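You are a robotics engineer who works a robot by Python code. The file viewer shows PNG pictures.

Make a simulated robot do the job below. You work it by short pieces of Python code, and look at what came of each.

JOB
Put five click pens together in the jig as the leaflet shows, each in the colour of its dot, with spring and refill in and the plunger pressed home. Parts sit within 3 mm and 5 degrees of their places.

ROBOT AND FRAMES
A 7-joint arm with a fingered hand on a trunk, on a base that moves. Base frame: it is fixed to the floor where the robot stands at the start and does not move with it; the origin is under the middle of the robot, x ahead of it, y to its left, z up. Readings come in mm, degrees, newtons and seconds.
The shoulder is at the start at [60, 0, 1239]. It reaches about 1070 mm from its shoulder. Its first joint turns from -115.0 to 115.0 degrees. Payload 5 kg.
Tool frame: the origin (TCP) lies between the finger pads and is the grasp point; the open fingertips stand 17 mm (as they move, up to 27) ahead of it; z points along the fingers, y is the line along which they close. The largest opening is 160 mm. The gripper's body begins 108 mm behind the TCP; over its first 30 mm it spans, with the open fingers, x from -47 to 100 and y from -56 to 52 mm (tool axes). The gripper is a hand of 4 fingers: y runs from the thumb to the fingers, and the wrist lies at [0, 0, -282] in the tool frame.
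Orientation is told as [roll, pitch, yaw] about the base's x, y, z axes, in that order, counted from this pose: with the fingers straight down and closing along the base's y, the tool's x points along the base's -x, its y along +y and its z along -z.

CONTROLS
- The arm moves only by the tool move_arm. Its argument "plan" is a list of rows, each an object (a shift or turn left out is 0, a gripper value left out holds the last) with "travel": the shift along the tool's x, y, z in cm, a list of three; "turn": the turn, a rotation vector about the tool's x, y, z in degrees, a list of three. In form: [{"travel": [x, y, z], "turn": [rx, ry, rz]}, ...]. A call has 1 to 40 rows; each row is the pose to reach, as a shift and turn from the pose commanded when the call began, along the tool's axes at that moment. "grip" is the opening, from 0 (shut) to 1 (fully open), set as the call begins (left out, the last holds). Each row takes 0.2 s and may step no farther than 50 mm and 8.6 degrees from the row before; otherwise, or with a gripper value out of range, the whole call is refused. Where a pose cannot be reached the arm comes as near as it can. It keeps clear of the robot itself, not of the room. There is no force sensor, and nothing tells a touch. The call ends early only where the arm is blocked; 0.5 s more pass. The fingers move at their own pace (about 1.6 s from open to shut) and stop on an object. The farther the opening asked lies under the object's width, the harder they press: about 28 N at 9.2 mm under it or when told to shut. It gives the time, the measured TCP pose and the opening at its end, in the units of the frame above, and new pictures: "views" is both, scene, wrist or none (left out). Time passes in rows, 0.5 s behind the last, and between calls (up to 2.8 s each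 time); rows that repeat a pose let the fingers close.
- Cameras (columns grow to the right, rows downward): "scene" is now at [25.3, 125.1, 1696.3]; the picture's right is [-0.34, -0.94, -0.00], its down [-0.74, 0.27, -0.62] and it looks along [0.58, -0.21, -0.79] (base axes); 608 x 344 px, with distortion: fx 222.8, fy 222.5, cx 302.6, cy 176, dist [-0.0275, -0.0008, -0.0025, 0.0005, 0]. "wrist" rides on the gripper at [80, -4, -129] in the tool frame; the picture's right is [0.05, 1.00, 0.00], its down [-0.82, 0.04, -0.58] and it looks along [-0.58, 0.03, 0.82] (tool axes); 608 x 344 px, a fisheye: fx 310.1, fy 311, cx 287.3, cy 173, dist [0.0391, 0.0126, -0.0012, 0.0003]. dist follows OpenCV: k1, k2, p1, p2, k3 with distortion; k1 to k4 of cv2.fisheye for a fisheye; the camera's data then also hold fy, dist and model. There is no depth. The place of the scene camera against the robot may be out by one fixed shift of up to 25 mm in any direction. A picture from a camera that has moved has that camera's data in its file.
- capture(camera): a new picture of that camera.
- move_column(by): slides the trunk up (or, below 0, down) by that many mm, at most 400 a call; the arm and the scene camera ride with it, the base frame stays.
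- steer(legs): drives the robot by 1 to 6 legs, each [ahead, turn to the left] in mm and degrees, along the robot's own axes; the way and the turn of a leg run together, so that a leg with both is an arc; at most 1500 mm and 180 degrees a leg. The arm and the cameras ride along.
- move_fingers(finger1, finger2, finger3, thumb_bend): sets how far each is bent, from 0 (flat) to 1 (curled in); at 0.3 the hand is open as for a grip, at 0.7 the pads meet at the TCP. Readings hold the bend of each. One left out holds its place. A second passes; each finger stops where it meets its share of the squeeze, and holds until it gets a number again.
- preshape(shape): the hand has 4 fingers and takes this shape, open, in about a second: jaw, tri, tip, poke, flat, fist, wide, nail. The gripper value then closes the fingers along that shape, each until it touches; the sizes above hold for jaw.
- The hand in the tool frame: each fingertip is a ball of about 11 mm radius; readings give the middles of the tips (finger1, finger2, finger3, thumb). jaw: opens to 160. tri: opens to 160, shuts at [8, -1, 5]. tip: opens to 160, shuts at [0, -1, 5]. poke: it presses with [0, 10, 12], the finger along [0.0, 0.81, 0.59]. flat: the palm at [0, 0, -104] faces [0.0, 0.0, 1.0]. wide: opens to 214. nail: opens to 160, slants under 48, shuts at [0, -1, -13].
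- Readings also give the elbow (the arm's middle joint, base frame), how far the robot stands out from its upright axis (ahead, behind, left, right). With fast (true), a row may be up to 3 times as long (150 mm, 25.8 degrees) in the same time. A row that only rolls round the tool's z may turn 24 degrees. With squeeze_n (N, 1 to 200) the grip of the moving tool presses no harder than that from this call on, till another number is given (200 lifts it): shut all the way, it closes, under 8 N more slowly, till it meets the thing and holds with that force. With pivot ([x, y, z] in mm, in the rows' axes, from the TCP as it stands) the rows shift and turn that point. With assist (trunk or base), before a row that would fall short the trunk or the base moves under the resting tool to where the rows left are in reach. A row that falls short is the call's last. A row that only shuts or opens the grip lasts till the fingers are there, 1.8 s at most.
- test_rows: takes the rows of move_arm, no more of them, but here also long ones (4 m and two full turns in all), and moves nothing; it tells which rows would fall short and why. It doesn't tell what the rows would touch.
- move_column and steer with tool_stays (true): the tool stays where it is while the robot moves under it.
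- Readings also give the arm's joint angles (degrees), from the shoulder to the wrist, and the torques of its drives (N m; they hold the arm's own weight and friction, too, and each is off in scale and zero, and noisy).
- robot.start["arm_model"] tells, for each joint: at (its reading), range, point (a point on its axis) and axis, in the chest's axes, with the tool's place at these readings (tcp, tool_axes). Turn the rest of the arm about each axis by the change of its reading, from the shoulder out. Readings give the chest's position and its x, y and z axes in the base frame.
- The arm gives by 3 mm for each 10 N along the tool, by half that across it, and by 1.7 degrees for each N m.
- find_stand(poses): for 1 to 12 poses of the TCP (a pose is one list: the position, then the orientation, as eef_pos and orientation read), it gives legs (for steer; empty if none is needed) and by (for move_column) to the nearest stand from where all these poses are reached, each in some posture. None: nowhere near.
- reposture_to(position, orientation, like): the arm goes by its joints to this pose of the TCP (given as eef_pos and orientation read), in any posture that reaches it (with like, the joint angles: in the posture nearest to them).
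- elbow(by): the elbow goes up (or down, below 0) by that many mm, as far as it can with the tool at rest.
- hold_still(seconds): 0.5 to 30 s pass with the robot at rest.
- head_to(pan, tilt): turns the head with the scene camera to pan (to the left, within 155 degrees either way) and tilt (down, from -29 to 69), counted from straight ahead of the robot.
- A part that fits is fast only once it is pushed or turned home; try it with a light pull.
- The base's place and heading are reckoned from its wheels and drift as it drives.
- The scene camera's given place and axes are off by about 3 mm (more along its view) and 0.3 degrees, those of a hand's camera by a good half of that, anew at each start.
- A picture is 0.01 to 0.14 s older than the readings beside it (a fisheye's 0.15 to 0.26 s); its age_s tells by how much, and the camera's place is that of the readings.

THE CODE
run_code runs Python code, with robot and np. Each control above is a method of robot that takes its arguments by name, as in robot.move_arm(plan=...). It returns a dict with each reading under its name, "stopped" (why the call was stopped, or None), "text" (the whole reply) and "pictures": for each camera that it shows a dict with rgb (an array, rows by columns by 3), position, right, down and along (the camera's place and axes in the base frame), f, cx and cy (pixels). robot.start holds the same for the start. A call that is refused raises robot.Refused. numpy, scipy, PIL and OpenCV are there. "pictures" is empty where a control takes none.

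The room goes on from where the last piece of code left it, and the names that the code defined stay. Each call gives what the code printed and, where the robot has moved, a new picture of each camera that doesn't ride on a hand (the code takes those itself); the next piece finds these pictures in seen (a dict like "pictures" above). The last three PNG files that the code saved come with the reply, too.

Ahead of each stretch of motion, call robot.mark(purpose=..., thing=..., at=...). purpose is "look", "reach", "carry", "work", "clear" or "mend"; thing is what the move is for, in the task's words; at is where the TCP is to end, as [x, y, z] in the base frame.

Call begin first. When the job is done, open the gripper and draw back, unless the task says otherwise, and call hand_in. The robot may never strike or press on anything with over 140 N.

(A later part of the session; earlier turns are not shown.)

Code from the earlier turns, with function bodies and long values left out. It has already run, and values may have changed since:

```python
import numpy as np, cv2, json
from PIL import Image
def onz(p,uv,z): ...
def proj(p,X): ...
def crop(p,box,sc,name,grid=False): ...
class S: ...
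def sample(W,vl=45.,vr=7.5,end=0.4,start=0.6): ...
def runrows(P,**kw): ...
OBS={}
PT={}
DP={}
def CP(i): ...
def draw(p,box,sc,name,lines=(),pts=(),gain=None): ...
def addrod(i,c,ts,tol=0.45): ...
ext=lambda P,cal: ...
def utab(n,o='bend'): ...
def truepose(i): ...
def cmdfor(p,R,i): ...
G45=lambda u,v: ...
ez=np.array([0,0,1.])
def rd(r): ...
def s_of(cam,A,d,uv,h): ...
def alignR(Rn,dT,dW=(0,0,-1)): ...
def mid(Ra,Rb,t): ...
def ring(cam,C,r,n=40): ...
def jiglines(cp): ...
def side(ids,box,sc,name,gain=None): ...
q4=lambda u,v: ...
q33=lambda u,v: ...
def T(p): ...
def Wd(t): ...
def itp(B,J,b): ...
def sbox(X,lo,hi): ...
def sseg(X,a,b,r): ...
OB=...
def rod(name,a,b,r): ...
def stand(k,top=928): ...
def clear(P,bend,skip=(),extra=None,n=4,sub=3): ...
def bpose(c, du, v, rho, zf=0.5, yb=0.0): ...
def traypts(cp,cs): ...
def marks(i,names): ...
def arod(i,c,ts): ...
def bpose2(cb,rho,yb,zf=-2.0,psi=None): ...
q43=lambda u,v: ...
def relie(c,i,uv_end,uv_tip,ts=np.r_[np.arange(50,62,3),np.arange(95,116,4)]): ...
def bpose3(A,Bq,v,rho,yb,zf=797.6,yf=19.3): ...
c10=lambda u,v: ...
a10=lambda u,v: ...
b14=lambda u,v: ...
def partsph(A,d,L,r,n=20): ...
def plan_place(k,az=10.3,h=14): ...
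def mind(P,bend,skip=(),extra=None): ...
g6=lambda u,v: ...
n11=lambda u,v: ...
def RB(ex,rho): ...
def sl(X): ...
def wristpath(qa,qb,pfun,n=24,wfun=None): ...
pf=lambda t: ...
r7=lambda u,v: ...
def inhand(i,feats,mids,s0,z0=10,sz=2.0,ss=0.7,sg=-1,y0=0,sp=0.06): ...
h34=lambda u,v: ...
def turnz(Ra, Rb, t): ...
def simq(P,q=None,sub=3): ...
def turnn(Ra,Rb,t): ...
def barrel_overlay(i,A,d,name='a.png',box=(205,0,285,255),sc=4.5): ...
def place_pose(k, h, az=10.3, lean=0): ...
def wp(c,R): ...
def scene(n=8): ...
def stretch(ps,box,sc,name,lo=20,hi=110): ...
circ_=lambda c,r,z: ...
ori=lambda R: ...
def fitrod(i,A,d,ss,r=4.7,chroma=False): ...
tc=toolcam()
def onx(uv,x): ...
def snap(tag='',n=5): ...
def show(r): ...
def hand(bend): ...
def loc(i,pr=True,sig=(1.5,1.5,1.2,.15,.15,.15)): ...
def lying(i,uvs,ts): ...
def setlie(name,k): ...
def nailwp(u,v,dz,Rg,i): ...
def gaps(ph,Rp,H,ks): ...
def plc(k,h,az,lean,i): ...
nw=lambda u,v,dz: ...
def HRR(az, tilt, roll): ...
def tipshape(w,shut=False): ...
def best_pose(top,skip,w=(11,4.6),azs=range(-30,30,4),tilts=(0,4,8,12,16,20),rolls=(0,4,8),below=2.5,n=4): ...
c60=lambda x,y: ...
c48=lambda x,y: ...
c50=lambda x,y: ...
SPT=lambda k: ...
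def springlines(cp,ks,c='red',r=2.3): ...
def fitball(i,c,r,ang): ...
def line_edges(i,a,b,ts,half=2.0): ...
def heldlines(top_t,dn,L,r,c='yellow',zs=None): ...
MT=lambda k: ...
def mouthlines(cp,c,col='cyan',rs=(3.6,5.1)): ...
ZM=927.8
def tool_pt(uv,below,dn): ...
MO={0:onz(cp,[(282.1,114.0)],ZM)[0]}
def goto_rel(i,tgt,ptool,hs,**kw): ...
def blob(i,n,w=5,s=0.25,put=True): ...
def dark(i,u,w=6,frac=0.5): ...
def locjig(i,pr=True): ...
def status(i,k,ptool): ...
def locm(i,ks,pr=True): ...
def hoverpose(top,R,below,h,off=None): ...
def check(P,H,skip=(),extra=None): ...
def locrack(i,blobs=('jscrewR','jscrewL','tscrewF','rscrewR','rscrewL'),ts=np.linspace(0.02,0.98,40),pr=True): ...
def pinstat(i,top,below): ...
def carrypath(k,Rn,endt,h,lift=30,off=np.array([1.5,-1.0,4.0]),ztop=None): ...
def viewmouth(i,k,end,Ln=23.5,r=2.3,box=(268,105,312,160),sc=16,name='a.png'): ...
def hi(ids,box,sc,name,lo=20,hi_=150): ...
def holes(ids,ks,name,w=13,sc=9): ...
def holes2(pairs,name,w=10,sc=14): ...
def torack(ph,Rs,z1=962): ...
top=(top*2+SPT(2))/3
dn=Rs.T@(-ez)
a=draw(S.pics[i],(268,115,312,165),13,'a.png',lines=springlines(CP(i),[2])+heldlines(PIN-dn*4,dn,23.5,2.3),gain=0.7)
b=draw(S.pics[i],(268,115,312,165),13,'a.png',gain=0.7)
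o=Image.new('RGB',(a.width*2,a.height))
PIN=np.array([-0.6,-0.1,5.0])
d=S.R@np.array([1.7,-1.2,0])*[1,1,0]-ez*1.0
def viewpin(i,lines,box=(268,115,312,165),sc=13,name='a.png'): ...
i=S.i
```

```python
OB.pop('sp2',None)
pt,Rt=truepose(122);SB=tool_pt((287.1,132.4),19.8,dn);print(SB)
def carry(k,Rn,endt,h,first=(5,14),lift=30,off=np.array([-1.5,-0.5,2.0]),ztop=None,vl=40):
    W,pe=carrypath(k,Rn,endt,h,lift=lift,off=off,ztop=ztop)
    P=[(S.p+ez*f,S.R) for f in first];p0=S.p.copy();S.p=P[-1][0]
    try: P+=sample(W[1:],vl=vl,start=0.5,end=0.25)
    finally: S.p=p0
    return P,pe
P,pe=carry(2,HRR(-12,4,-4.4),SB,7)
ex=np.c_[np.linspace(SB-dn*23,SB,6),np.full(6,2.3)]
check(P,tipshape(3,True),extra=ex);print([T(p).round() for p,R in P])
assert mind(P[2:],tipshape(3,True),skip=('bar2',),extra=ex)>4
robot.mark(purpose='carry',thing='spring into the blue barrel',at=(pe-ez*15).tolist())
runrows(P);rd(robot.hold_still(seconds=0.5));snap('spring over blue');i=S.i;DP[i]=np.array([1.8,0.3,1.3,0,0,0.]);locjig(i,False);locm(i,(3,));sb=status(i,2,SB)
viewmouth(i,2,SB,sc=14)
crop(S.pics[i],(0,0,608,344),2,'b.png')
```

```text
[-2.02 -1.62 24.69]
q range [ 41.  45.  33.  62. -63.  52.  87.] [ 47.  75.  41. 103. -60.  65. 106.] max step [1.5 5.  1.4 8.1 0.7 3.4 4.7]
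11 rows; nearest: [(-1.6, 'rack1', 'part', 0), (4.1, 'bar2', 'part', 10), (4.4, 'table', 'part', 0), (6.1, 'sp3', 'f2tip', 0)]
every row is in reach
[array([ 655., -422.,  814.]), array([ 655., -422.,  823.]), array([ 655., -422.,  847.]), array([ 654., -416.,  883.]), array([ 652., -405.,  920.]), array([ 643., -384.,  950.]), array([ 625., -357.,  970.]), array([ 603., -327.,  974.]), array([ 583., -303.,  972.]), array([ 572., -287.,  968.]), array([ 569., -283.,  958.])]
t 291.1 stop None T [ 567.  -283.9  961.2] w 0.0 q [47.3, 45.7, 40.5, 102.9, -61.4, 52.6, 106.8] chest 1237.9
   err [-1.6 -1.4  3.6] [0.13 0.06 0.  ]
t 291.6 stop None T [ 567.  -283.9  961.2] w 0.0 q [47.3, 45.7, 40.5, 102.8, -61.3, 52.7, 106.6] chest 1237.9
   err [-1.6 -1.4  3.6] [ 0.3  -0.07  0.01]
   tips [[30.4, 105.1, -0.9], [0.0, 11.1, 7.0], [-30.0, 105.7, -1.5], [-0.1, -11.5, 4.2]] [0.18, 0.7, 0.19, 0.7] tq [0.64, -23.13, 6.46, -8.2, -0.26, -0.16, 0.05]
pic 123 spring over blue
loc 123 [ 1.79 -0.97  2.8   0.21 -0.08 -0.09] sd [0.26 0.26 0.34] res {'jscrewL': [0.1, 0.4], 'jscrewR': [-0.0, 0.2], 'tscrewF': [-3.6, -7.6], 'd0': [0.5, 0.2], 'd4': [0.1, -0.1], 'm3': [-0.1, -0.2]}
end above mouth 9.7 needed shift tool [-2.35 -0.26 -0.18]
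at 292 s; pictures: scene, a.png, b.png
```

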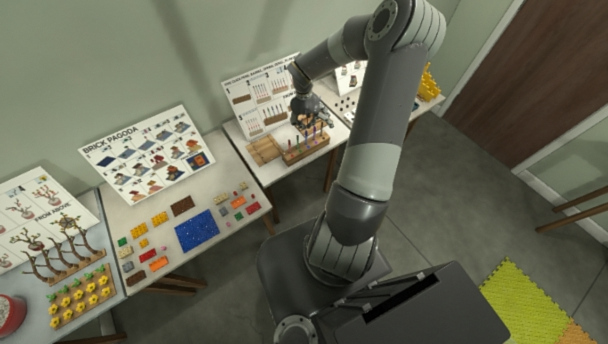

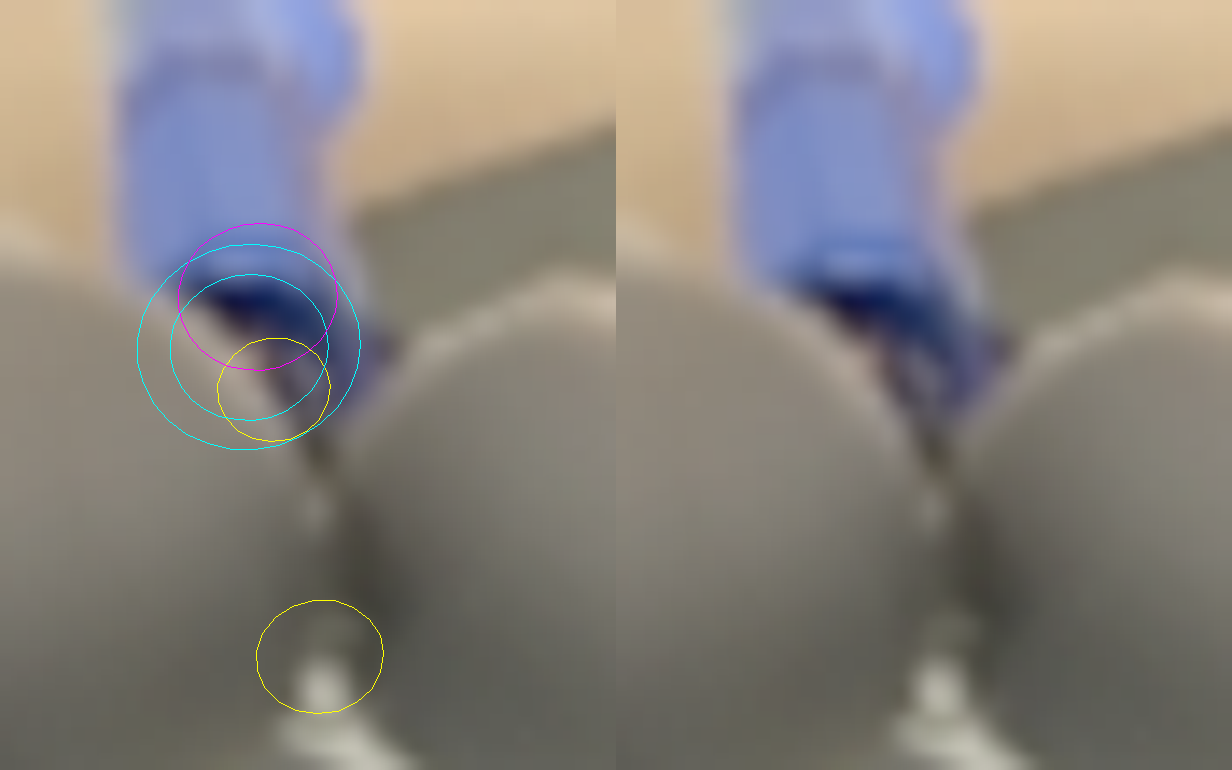

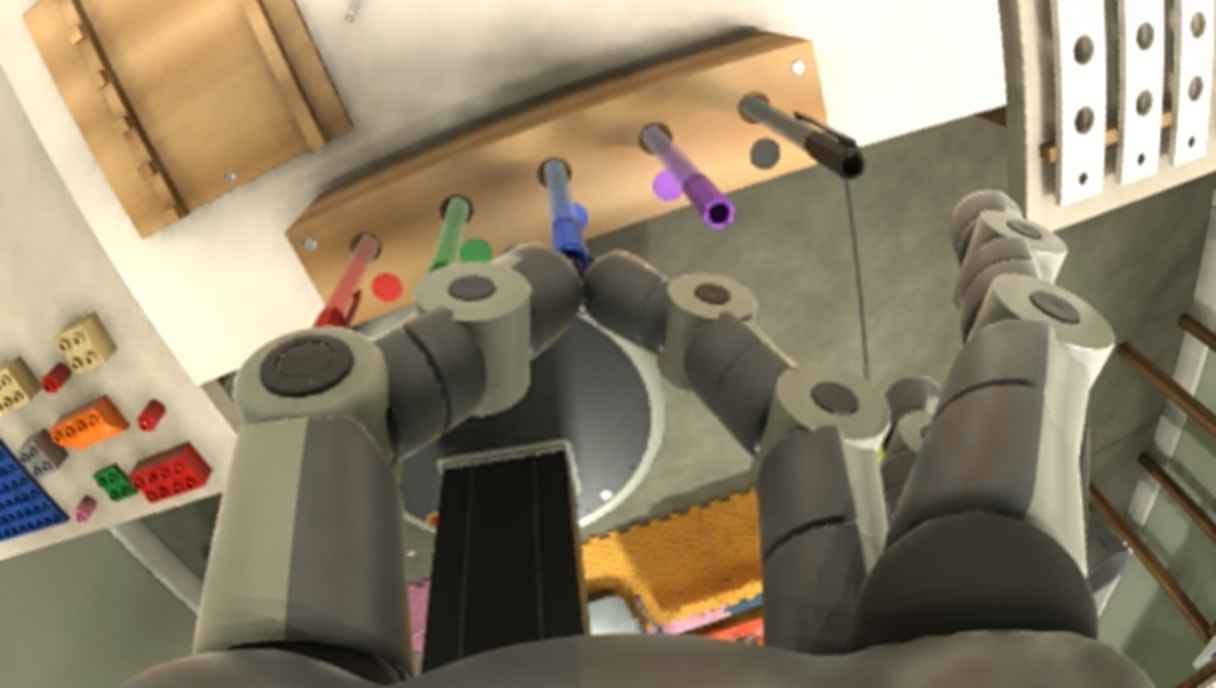

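```python
def prune(i,th=1.5):
    for it in range(4):
        ks=[n for (j,n) in OBS if j==i];r=[np.linalg.norm(proj(CP(i),PT[n])[0]-OBS[(i,n)][:2]) for n in ks]
        if not ks or max(r)<th: break
        OBS.pop((i,ks[int(np.argmax(r))]));loc(i,False)
def locJ(i,ms=()):
    locjig(i,False);prune(i);locm(i,ms,False);prune(i);loc(i)
i=123;locJ(i,(3,));status(i,2,SB)
runrows(goto_rel(i,MO[2],SB,[6,3.0]));robot.hold_still(seconds=0.5);snap('spring over blue 2');i=S.i;locJ(i,(3,));sb=status(i,2,SB);viewmouth(i,2,SB,sc=14)
```

```text
loc 123 [ 1.76 -0.86  2.52  0.12  0.04  0.04] sd [0.25 0.24 0.33] res {'jscrewL': [-0.3, 0.1], 'jscrewR': [0.0, 0.2], 'm3': [0.1, -0.1], 'd0': [0.2, -0.0], 'd4': [0.0, -0.2]}
end above mouth 9.4 needed shift tool [-2.26 -0.22 -0.17]
t 292.3 stop None T [ 565.4 -282.1  953.7] w 0.0 q [46.9, 46.1, 40.0, 103.3, -61.6, 51.8, 107.5] chest 1237.9
   err [-1.3 -0.7  2.5] [ 0.3  -0.07  0.01]
pic 124 spring over blue 2
loc 124 [ 2.33 -0.6   1.01  0.16  0.01  0.01] sd [0.23 0.23 0.32] res {'jscrewL': [-0.4, 0.2], 'jscrewR': [-0.0, 0.4], 'd0': [0.2, -0.1], 'd4': [0.0, -0.3], 'm3': [0.1, -0.1]}
end above mouth 2.9 needed shift tool [0.03 1.04 0.08]
at 293 s; pictures: scene, a.png
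```

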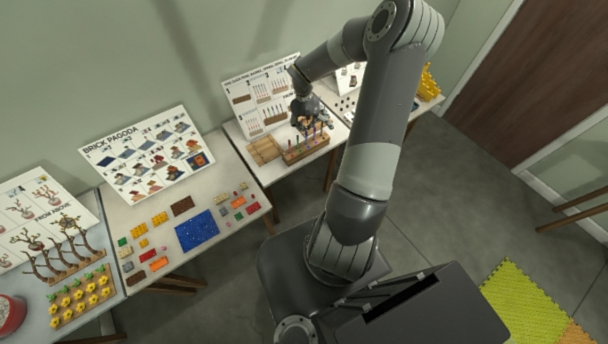

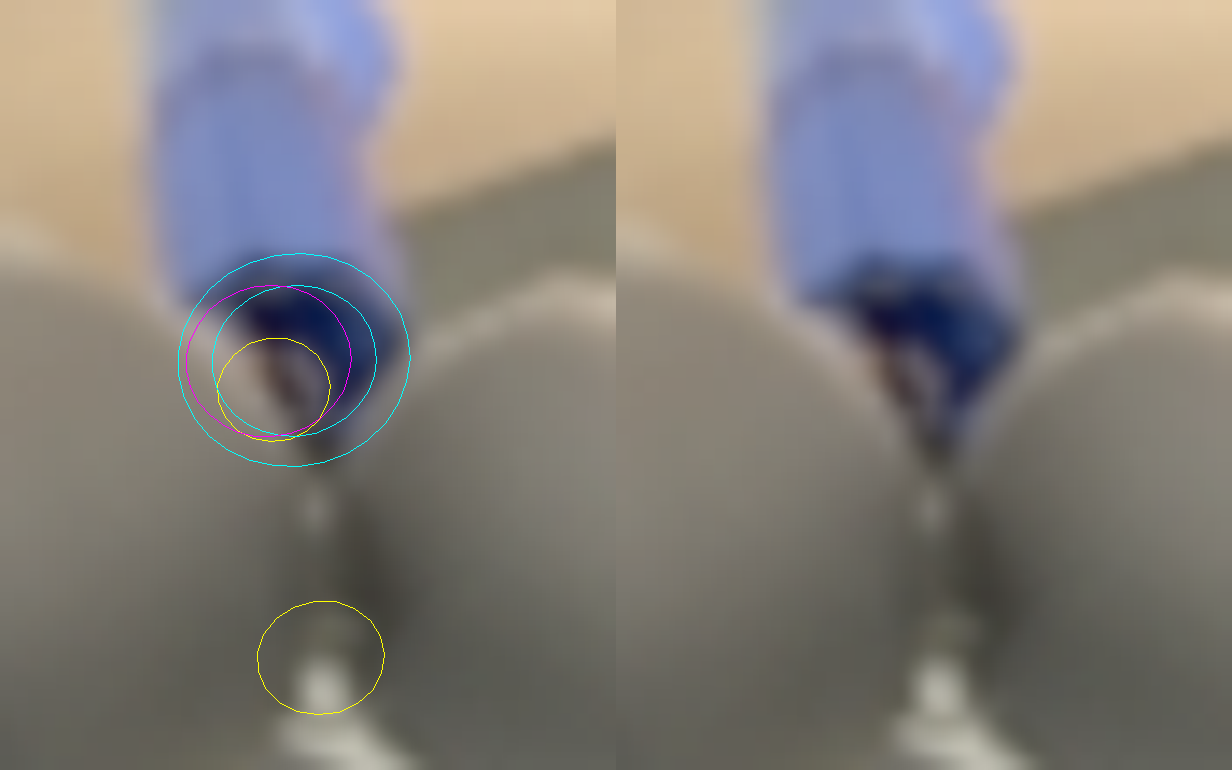

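```python
def nudge(dx,dy,dz=0):
    d=S.R@np.array([dx,dy,0.])*[1,1,0]+ez*dz;runrows([(S.p+d,S.R)]);S.last=robot.hold_still(seconds=0.5)
nudge(-0.2,1.3,-0.3);snap('spring over blue 3');i=S.i;locJ(i,(3,));sb=status(i,2,SB);viewmouth(i,2,SB,sc=14)
```

```text
t 293.3 stop None T [ 564.8 -283.4  952.7] w 0.0 q [47.0, 46.1, 39.9, 103.3, -61.6, 51.7, 107.6] chest 1237.9
   err [-1.2 -0.7  1.8] [ 0.3  -0.07  0.01]
pic 125 spring over blue 3
loc 125 [ 1.87 -0.42  1.14  0.19 -0.05  0.04] sd [0.22 0.23 0.31] res {'jscrewL': [-0.3, 0.2], 'jscrewR': [0.0, 0.3], 'd0': [0.2, -0.2], 'd4': [-0.1, -0.3], 'm3': [0.1, -0.0]}
end above mouth 1.8 needed shift tool [ 0.21 -0.11  0.01]
at 294 s; pictures: scene, a.png
```

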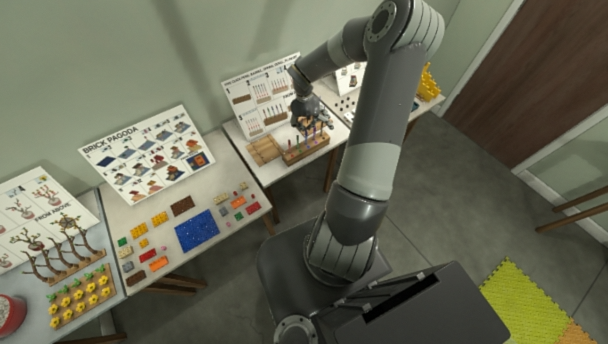

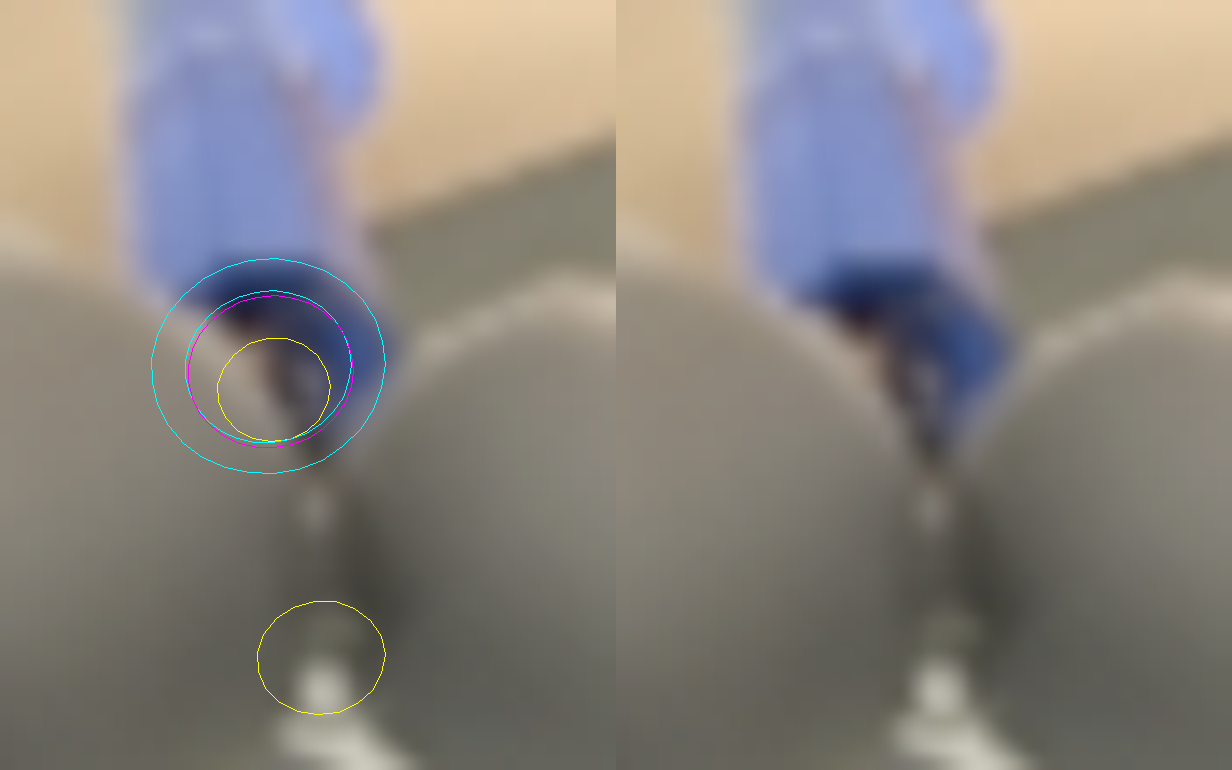

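```python
def col(by):
    r=robot.move_column(by=by);S.p=S.p+ez*by;S.last=r;show(r)
    if r['stopped']: print(r['text'])
    return r
col(-5.5);S.last=robot.hold_still(seconds=0.5);show(S.last);snap('spring in blue');i=S.i;locJ(i,(3,));sb=status(i,2,SB);viewmouth(i,2,SB,sc=14)
```

```text
t 294.6 stop None T [ 565.9 -283.6  948. ] w 0.0 q [47.0, 46.1, 39.9, 103.3, -61.6, 51.7, 107.5] chest 1234.0
   err [-0.1 -0.7  2.6] [ 0.3  -0.07  0.01]
t 295.1 stop None T [ 564.6 -283.2  948.1] w 0.0 q [47.0, 46.1, 39.9, 103.3, -61.6, 51.6, 107.6] chest 1234.1
   err [-1.5 -0.6  2.7] [ 0.3  -0.07  0.01]
pic 126 spring in blue
loc 126 [ 2.62 -1.14  1.28  0.19  0.05  0.02] sd [0.24 0.23 0.38] res {'jscrewL': [-0.7, 0.5], 'jscrewR': [0.0, 0.3], 'd0': [0.3, -0.3], 'd4': [0.0, -0.1], 'm3': [0.1, -0.2]}
end above mouth -3.1 needed shift tool [-0.12 -0.09 -0.01]
at 295 s; pictures: scene, a.png
```

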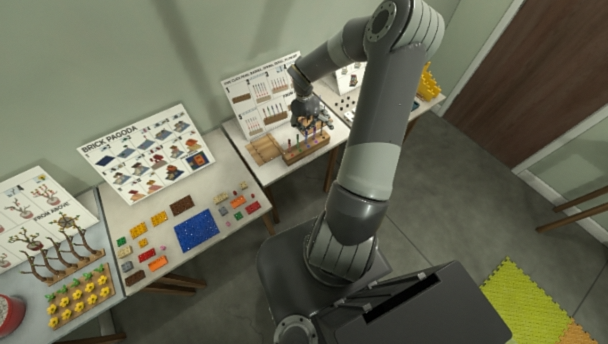

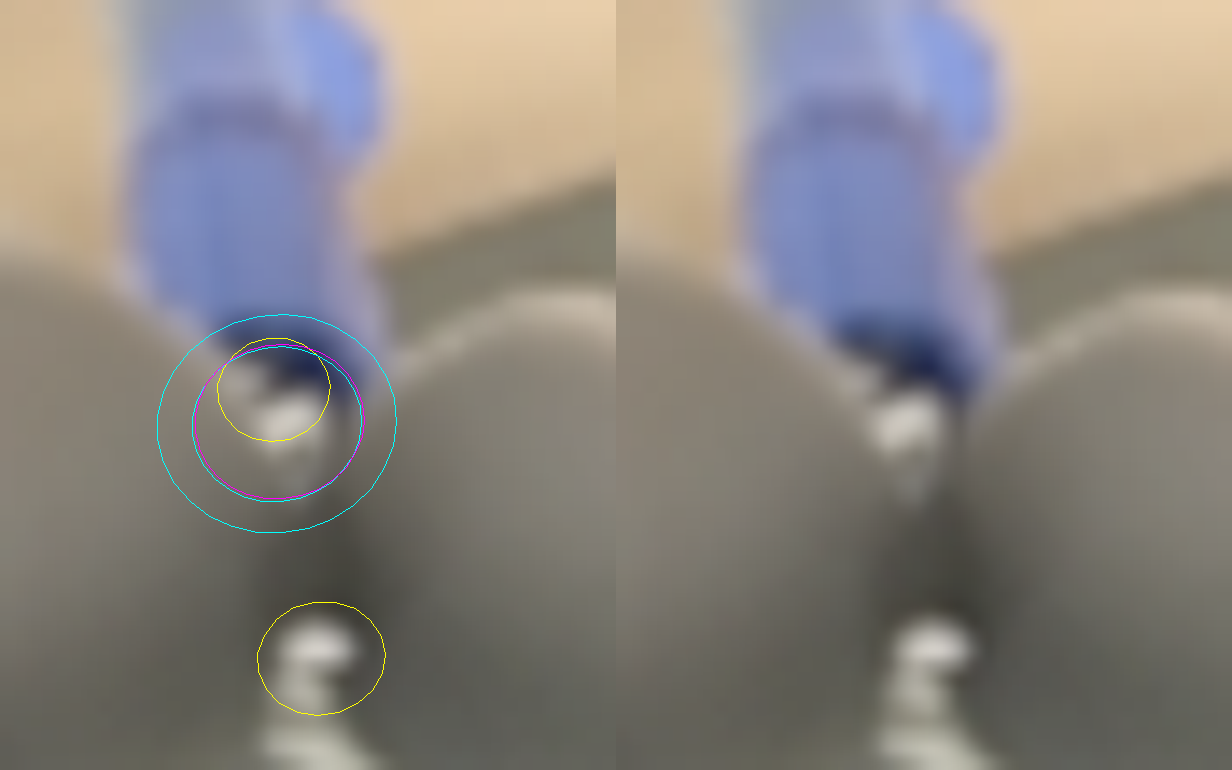

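```python
print(S.last['fingertips'],S.pics[125]['tips'],S.last['gripper_width'])
snap('spring in blue avg',n=20);DP[S.i]=DP[126].copy()
side([125,127],(272,118,308,168),17,'a.png',gain=0.6)
side([125,127],(225,105,375,185),4,'b.png',gain=0.7)
```

```text
[[30.4, 105.1, -0.9], [0.0, 9.8, 5.8], [-30.0, 105.7, -1.5], [-0.1, -12.9, 4.3]] [[30.4, 105.1, -0.9], [0.0, 11.1, 7.0], [-30.0, 105.7, -1.5], [-0.1, -11.5, 4.2]] 0.0
pic 127 spring in blue avg
at 295 s; pictures: a.png, b.png
```

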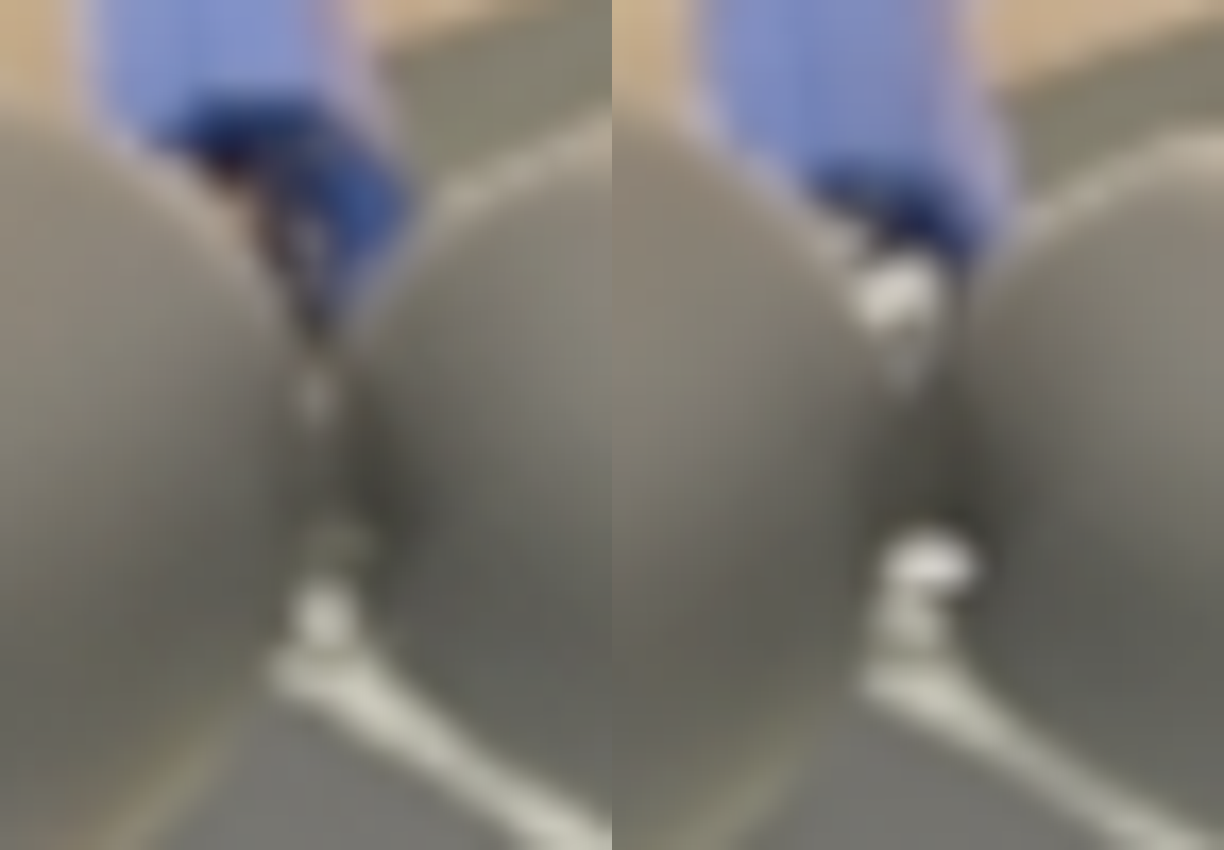

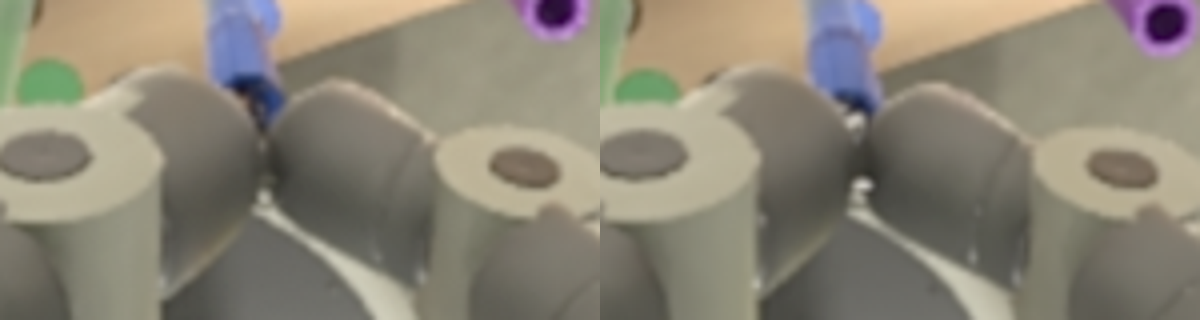

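```python
col(-5.0);S.last=robot.hold_still(seconds=0.5);show(S.last);print(S.last['fingertips']);snap('spring in blue 2',n=10);i=S.i;locJ(i,(3,));sb=status(i,2,SB);viewmouth(i,2,SB,sc=14)
```

```text
t 295.8 stop None T [ 565.2 -283.6  941.2] w 0.0 q [47.2, 46.3, 40.1, 103.2, -62.0, 51.8, 107.7] chest 1229.9
   err [-0.8 -0.9  0.8] [ 0.3  -0.07  0.01]
t 296.3 stop None T [ 565.3 -283.5  940.9] w 0.0 q [47.1, 46.3, 40.1, 103.2, -62.0, 51.7, 107.7] chest 1229.9
   err [-0.7 -0.8  0.5] [ 0.3  -0.07  0.01]
[[30.4, 105.1, -0.9], [0.0, 9.8, 5.8], [-30.0, 105.7, -1.5], [-0.1, -12.9, 4.3]]
pic 128 spring in blue 2
loc 128 [ 0.69 -0.61  2.01  0.19  0.02  0.02] sd [0.21 0.21 0.3 ] res {'jscrewL': [-0.4, 0.3], 'jscrewR': [0.0, 0.3], 'd0': [0.2, -0.2], 'd4': [-0.0, -0.2], 'm3': [0.1, -0.1]}
end above mouth -8.6 needed shift tool [ 0.05 -0.08 -0.  ]
at 296 s; pictures: scene, a.png
```

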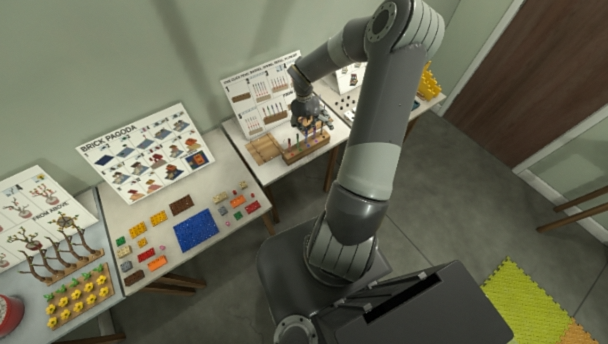

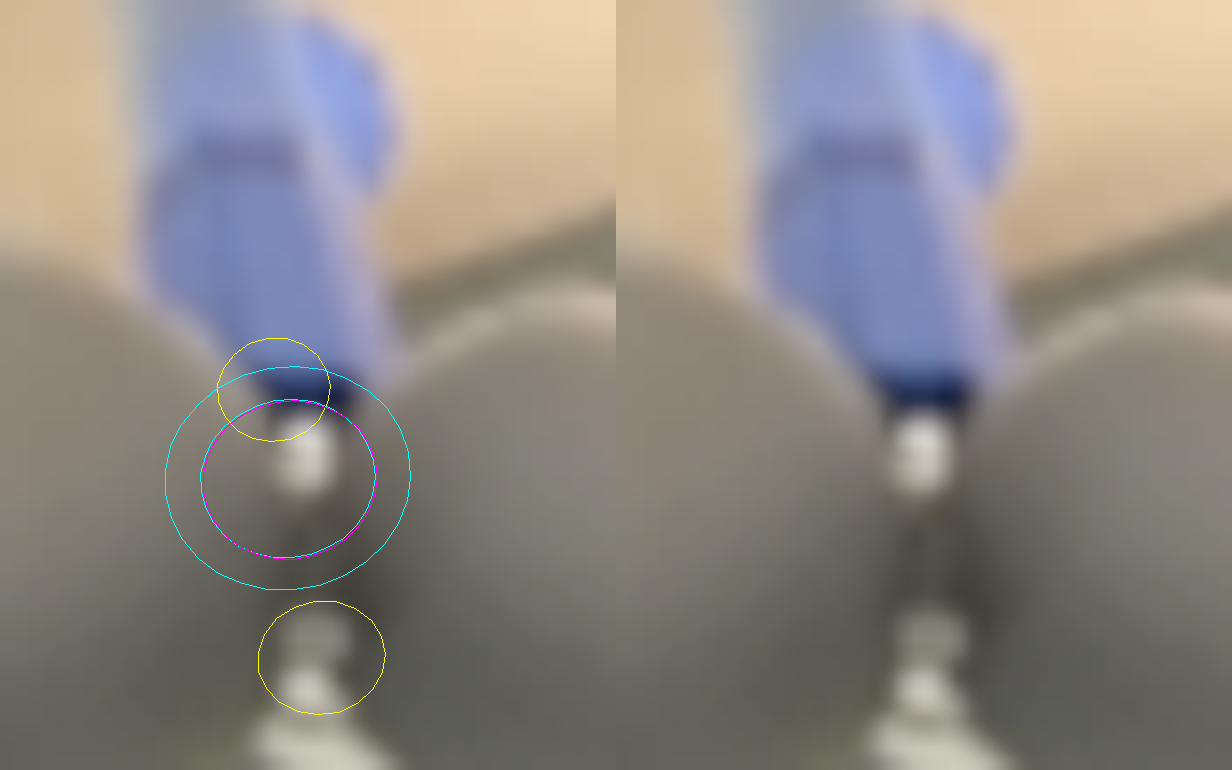

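```python
robot.mark(purpose='clear',thing='spring in the blue barrel',at=S.p.tolist())
r=runrows([(S.p,S.R)],grip=10/160,squeeze_n=30);rd(robot.hold_still(seconds=0.5));snap('blue spring released',n=16);i=S.i;locJ(i,(3,))
holes2([(123,2),(125,2),(128,2),(i,2),(123,1),(i,1),(123,3),(i,3)],'a.png')
crop(S.pics[i],(130,0,480,190),3.4,'b.png')
```

```text
t 297.8 stop None T [ 565.3 -283.5  940.9] w 8.2 q [47.1, 46.3, 40.1, 103.3, -62.0, 51.7, 107.7] chest 1229.9
   err [-0.7 -0.8  0.5] [ 0.3  -0.07  0.01]
t 298.3 stop None T [ 565.3 -283.5  940.9] w 8.2 q [47.1, 46.3, 40.1, 103.2, -62.0, 51.7, 107.7] chest 1229.9
   err [-0.7 -0.8  0.5] [ 0.3  -0.07  0.01]
   tips [[30.0, 118.8, -9.2], [-0.4, 15.0, 7.2], [-30.2, 124.9, -14.7], [0.2, -17.7, 4.6]] [0.05, 0.67, 0.01, 0.68] tq [1.14, -22.81, 6.12, -8.04, -0.33, -0.06, 0.24]
pic 129 blue spring released
loc 129 [ 0.68 -0.66  2.15  0.25 -0.05 -0.02] sd [0.21 0.21 0.28] res {'jscrewL': [-0.1, 0.5], 'jscrewR': [0.0, 0.3], 'tscrewF': [-0.5, -0.3], 'd0': [0.4, -0.1], 'd4': [0.0, -0.2], 'm3': [-0.1, -0.2]}
at 298 s; pictures: scene, a.png, b.png
```

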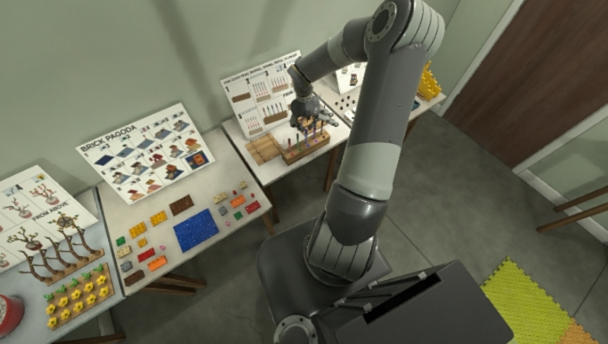

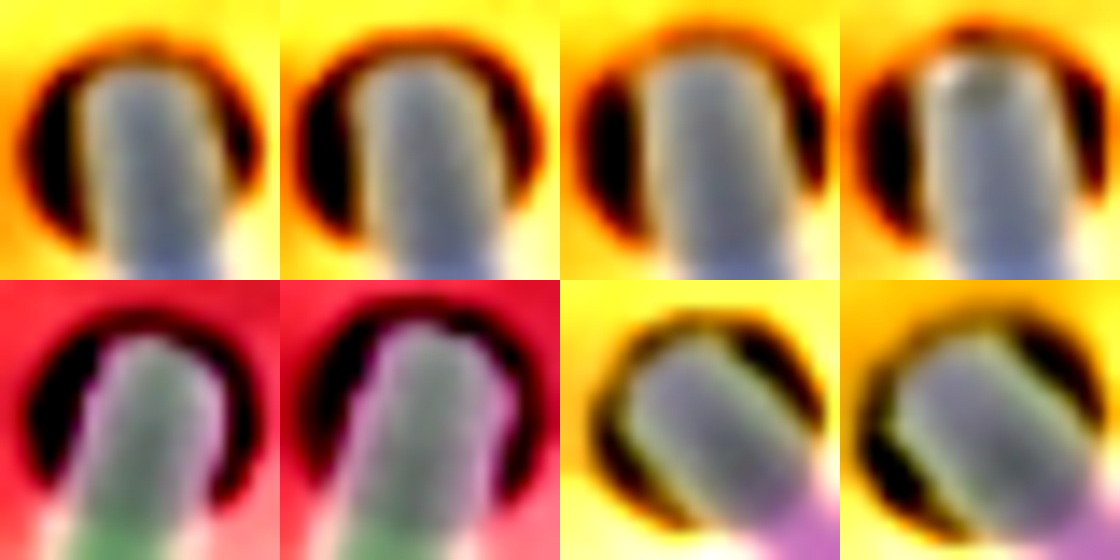

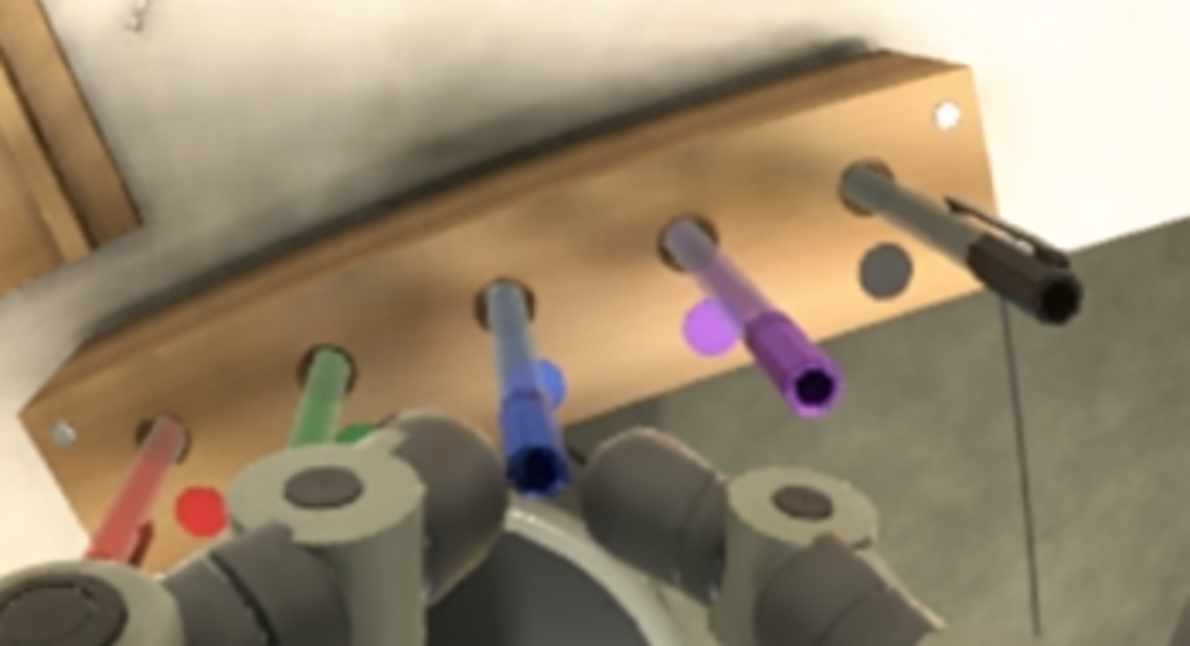

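```python
i=129
for k,u,w in ((2,(287.5,137.2),6.0),(3,(369,112.8),6.0),(4,(441,87.3),5.3)):
    uu,r=dark(i,u,w=w);m=onz(CP(i),[uu],ZM)[0];print(k,uu.round(1),round(r,1),T(m)-T(PT['H%d'%k])*[1,1,0])
    if k!=3: PT['m%d'%k]=m;MO[k]=m.copy()
draw(S.pics[i],(350,65,470,135),10,'b.png',lines=mouthlines(CP(i),MO[3],rs=(3.4,4.8))+mouthlines(CP(i),MO[4],rs=(3.4,4.8)),gain=0.6)
OFFR=truepose(121)[0]-S.pics[121]['cmd'][0];print(OFFR);OFFR=OFFR-ez*1.5
Rs=HRR(-14,4,-4.4);ph=hoverpose(SPT(3),Rs,4,13,OFFR)
P=sample(torack(ph,Rs),vl=40,end=0.3);check(P,tipshape(9))
assert mind(P[1:],tipshape(9),skip=('sp3','bar2'))>4
robot.mark(purpose='reach',thing='spring for the purple pen',at=(ph-ez*13).tolist())
runrows(P);rd(robot.hold_still(seconds=0.5));snap('hover sp3');i=S.i
DP[i]=np.array([1.5,0.3,0.8,0,0,0.]);print(proj(CP(i),PT['rscrewR']))
e=locrack(i,blobs=('jscrewR','rscrewR'),ts=np.linspace(0.5,0.98,30));print(len(e));pinstat(i,SPT(3),4)
draw(S.pics[i],(262,85,412,175),8,'a.png',lines=springlines(CP(i),[3,4])+[(proj(CP(i),np.linspace(PT['rackFL'],PT['rackFR'],30)),'cyan')],pts=[(proj(CP(i),PT['rscrewR']),'blue')],gain=0.7)
```

```text
2 [287.5 138.1] 4.7 [ -0.95  -0.64 927.8 ]
3 [369.  113.3] 4.8 [ -2.53  -1.06 927.8 ]
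4 [440.8  87.7] 4.4 [ -1.21   0.02 927.8 ]
[ 1.58 -0.04  3.56]
q range [ 41.  45.  34.  56. -63.  54.  80.] [ 48.  76.  41. 102. -61.  69. 104.] max step [1.5 5.2 1.1 8.4 1.2 3.4 5. ]
10 rows; nearest: [(6.0, 'sp3', 'thtip', 9), (7.3, 'pl2', 'thmid', 9), (7.6, 'bar2', 'thtip', 0), (10.2, 'pl1', 'thprox', 9)]
every row is in reach
t 300.8 stop None T [ 654.3 -455.3  823.1] w 8.2 q [40.8, 76.0, 32.9, 56.0, -61.7, 63.5, 81.6] chest 1228.7
   err [-2.   2.4  0.1] [0.2  0.35 0.1 ]
t 301.4 stop None T [ 654.3 -455.4  823.2] w 8.2 q [40.8, 76.0, 32.9, 56.1, -61.7, 63.3, 81.7] chest 1228.7
   err [-2.   2.3  0.2] [0.27 0.23 0.01]
   tips [[30.0, 118.8, -9.2], [-0.4, 15.0, 7.2], [-30.2, 124.9, -14.7], [0.2, -17.7, 4.6]] [0.05, 0.67, 0.01, 0.68] tq [0.51, -33.28, 5.65, -8.57, -0.25, -0.3, 0.07]
pic 130 hover sp3
[[371.79 104.76]]
loc 130 [1.54 1.04 0.16 0.02 0.   0.01] sd [0.57 0.47 0.71] res {'jscrewR': [-0.0, 0.1]}
10
pinch above wanted 11.2 needed shift tool [2.03 2.54 0.32]
at 301 s; pictures: scene, b.png, a.png
```

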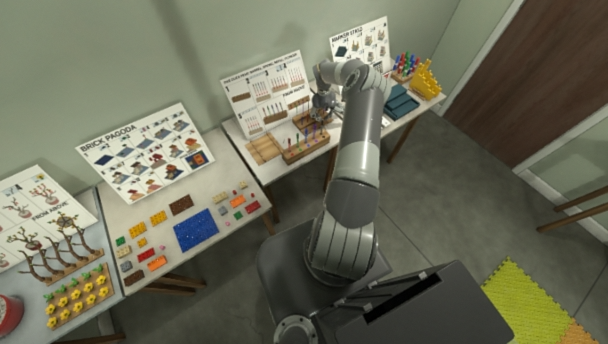

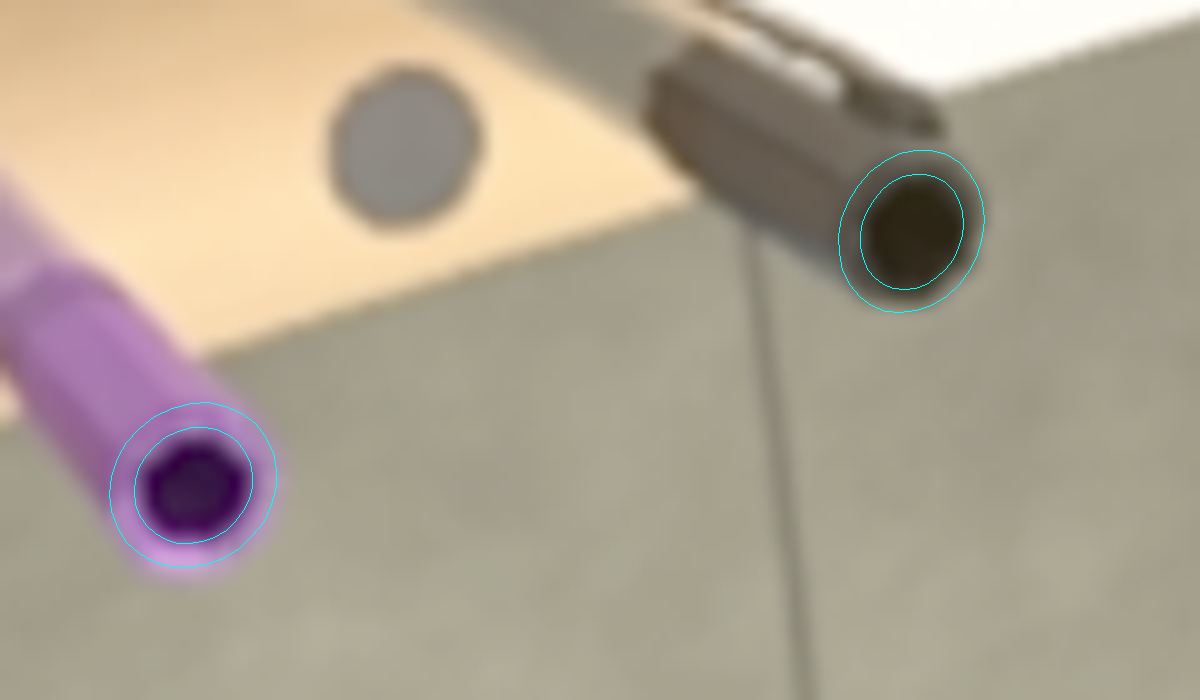

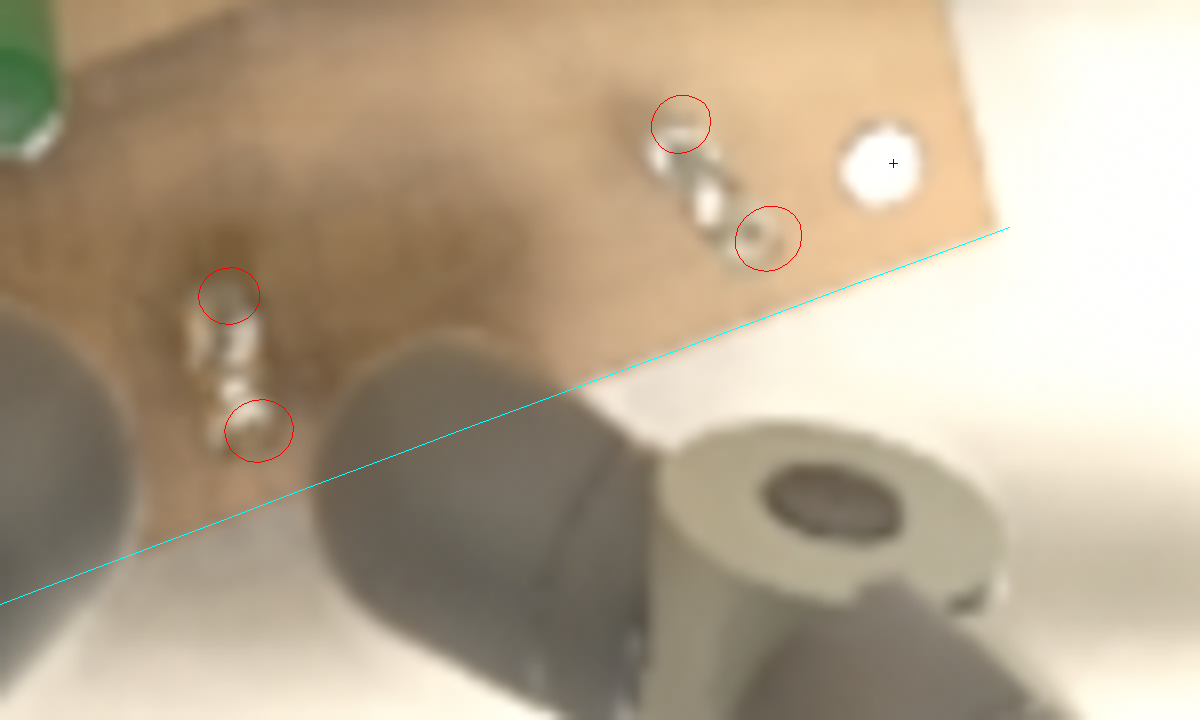

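```python
def locR(i,ts=np.linspace(0.5,0.98,30),blobs=('jscrewR','rscrewR'),pr=True):
    DP.setdefault(i,DP.get(max([j for j in DP if j<i])).copy())
    for it in range(2):
        for n in blobs:
            d=np.linalg.norm(PT[n]-CP(i)['position']);blob(i,n,w=int(round(2.9*310/d+3)),s=0.35)
        locrack(i,blobs=(),ts=ts,pr=False)
    prune(i,2.);loc(i,pr)
i=130;locR(i);pinstat(i,SPT(3),4)
top=onz(CP(i),[(262+245/8-.5,85+432/8-.5)],811)[0];print(T(top)-T(SPT(3)))
top=(top+SPT(3))/2
runrows(goto_rel(i,top-ez*4,PIN,[7,2,0]));S.last=robot.hold_still(seconds=0.5);snap('at sp3');i=S.i;locR(i);pinstat(i,top,4)
viewpin(i,springlines(CP(i),[3])+heldlines(PIN-dn*4,dn,23.5,2.3))
```

```text
loc 130 [ 2.13  0.47  0.84 -0.05 -0.   -0.09] sd [0.26 0.22 0.39] res {'jscrewR': [-0.2, 0.0], 'rscrewR': [0.2, 0.0]}
pinch above wanted 11.9 needed shift tool [1.32 2.12 0.25]
[0.51 0.3  0.  ]
t 302.2 stop None T [ 655.5 -461.   810.5] w 8.2 q [40.5, 77.7, 32.6, 54.1, -61.5, 63.3, 80.9] chest 1228.7
   err [-0.8 -0.8 -0.6] [0.27 0.23 0.01]
pic 131 at sp3
loc 131 [ 2.51 -0.17  0.42 -0.02  0.   -0.04] sd [0.25 0.2  0.37] res {'jscrewR': [-0.1, 0.0], 'rscrewR': [0.2, 0.1]}
pinch above wanted 0.8 needed shift tool [-0.71 -1.52 -0.16]
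at 303 s; pictures: scene, a.png
```

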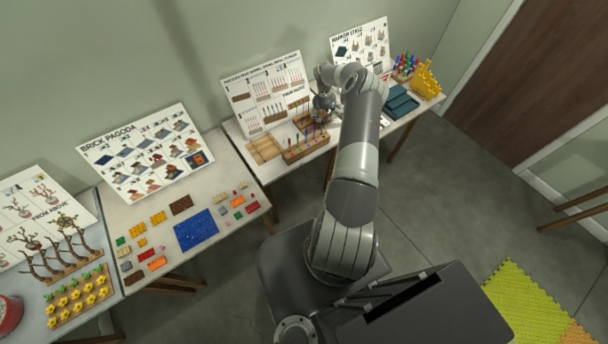

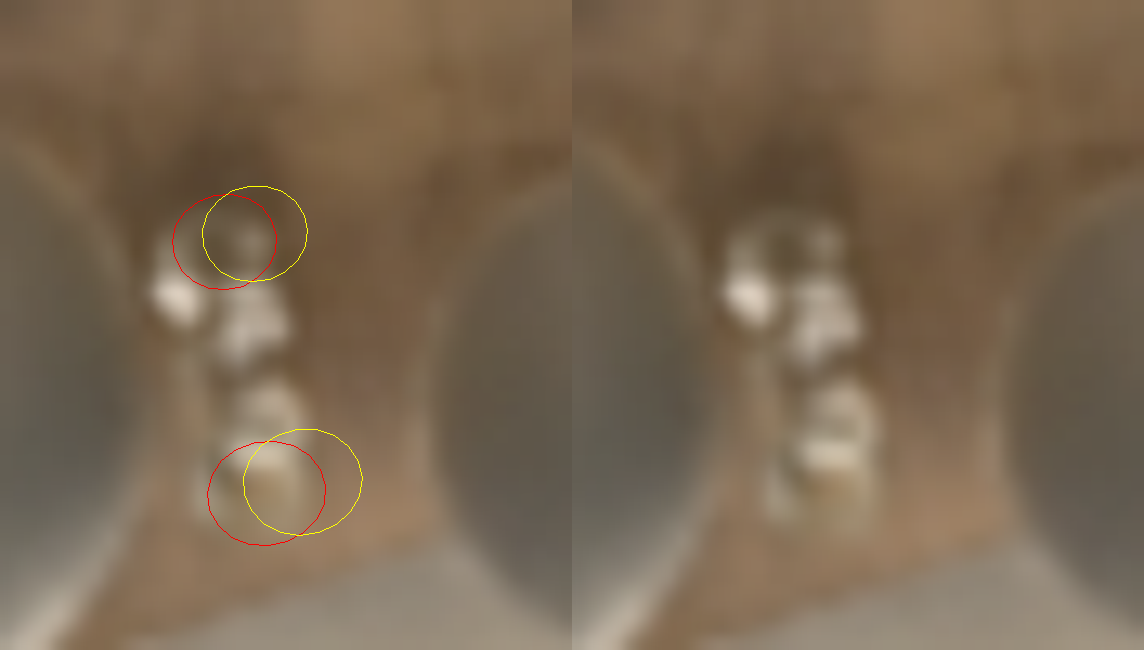

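```python
nudge(-0.5,-2.0,-0.6);snap('at sp3 b');i=S.i;locR(i);pinstat(i,top,4)
viewpin(i,springlines(CP(i),[3])+heldlines(PIN-dn*4,dn,23.5,2.3))
```

```text
t 303.4 stop None T [ 656.5 -459.   811.5] w 8.2 q [40.3, 77.5, 32.5, 54.5, -61.5, 63.0, 81.3] chest 1228.7
   err [-0.2 -0.6  1. ] [0.27 0.23 0.01]
pic 132 at sp3 b
loc 132 [ 1.27  0.97  0.32 -0.05 -0.   -0.08] sd [0.25 0.2  0.36] res {'jscrewR': [-0.2, -0.0], 'rscrewR': [0.1, 0.1]}
pinch above wanted 0.1 needed shift tool [-0.46  1.09  0.05]
at 304 s; pictures: scene, a.png
```

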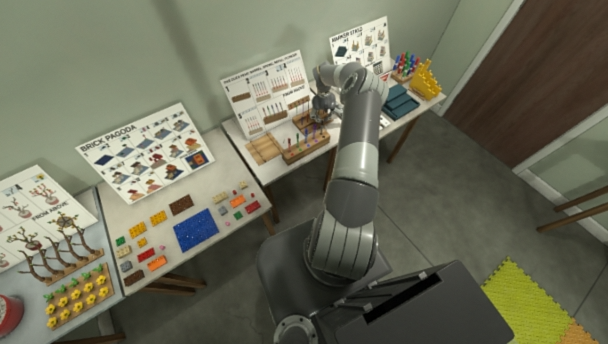

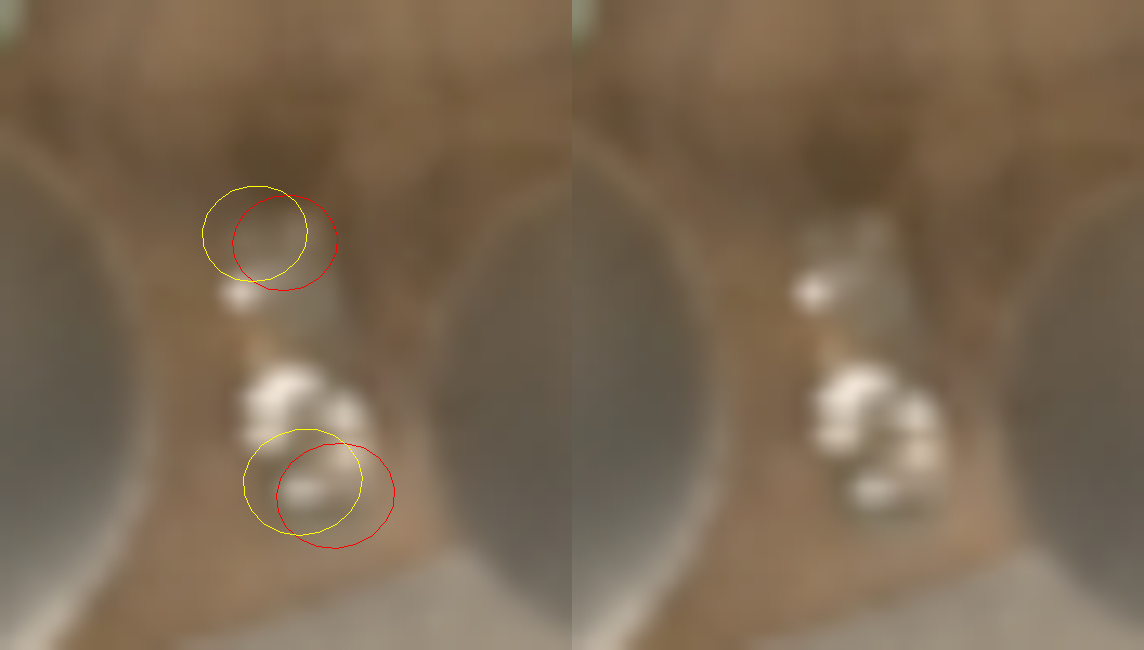

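```python
r=runrows([(S.p,S.R)],grip=2.5/160,squeeze_n=4);rd(robot.hold_still(seconds=0.5));snap('sp3 shut');i=S.i;DP[i]=DP[i-1].copy()
viewpin(i,heldlines(PIN-dn*4,dn,23.5,2.3))
```

```text
t 304.9 stop None T [ 656.8 -459.5  811.5] w 0.0 q [40.3, 77.5, 32.5, 54.4, -61.5, 63.0, 81.3] chest 1228.7
   err [ 0.2 -1.1  1. ] [0.27 0.23 0.01]
t 305.4 stop None T [ 656.8 -459.3  811.5] w 0.0 q [40.3, 77.5, 32.5, 54.4, -61.5, 63.0, 81.3] chest 1228.7
   err [ 0.1 -0.9  1. ] [0.27 0.23 0.01]
   tips [[30.0, 115.8, -6.9], [0.1, 10.1, 8.4], [-29.9, 112.4, -4.9], [0.0, -11.4, 4.3]] [0.09, 0.7, 0.11, 0.7] tq [-0.31, -32.19, 5.99, -7.76, 0.0, 0.18, 0.13]
pic 133 sp3 shut
at 305 s; pictures: scene, a.png
```

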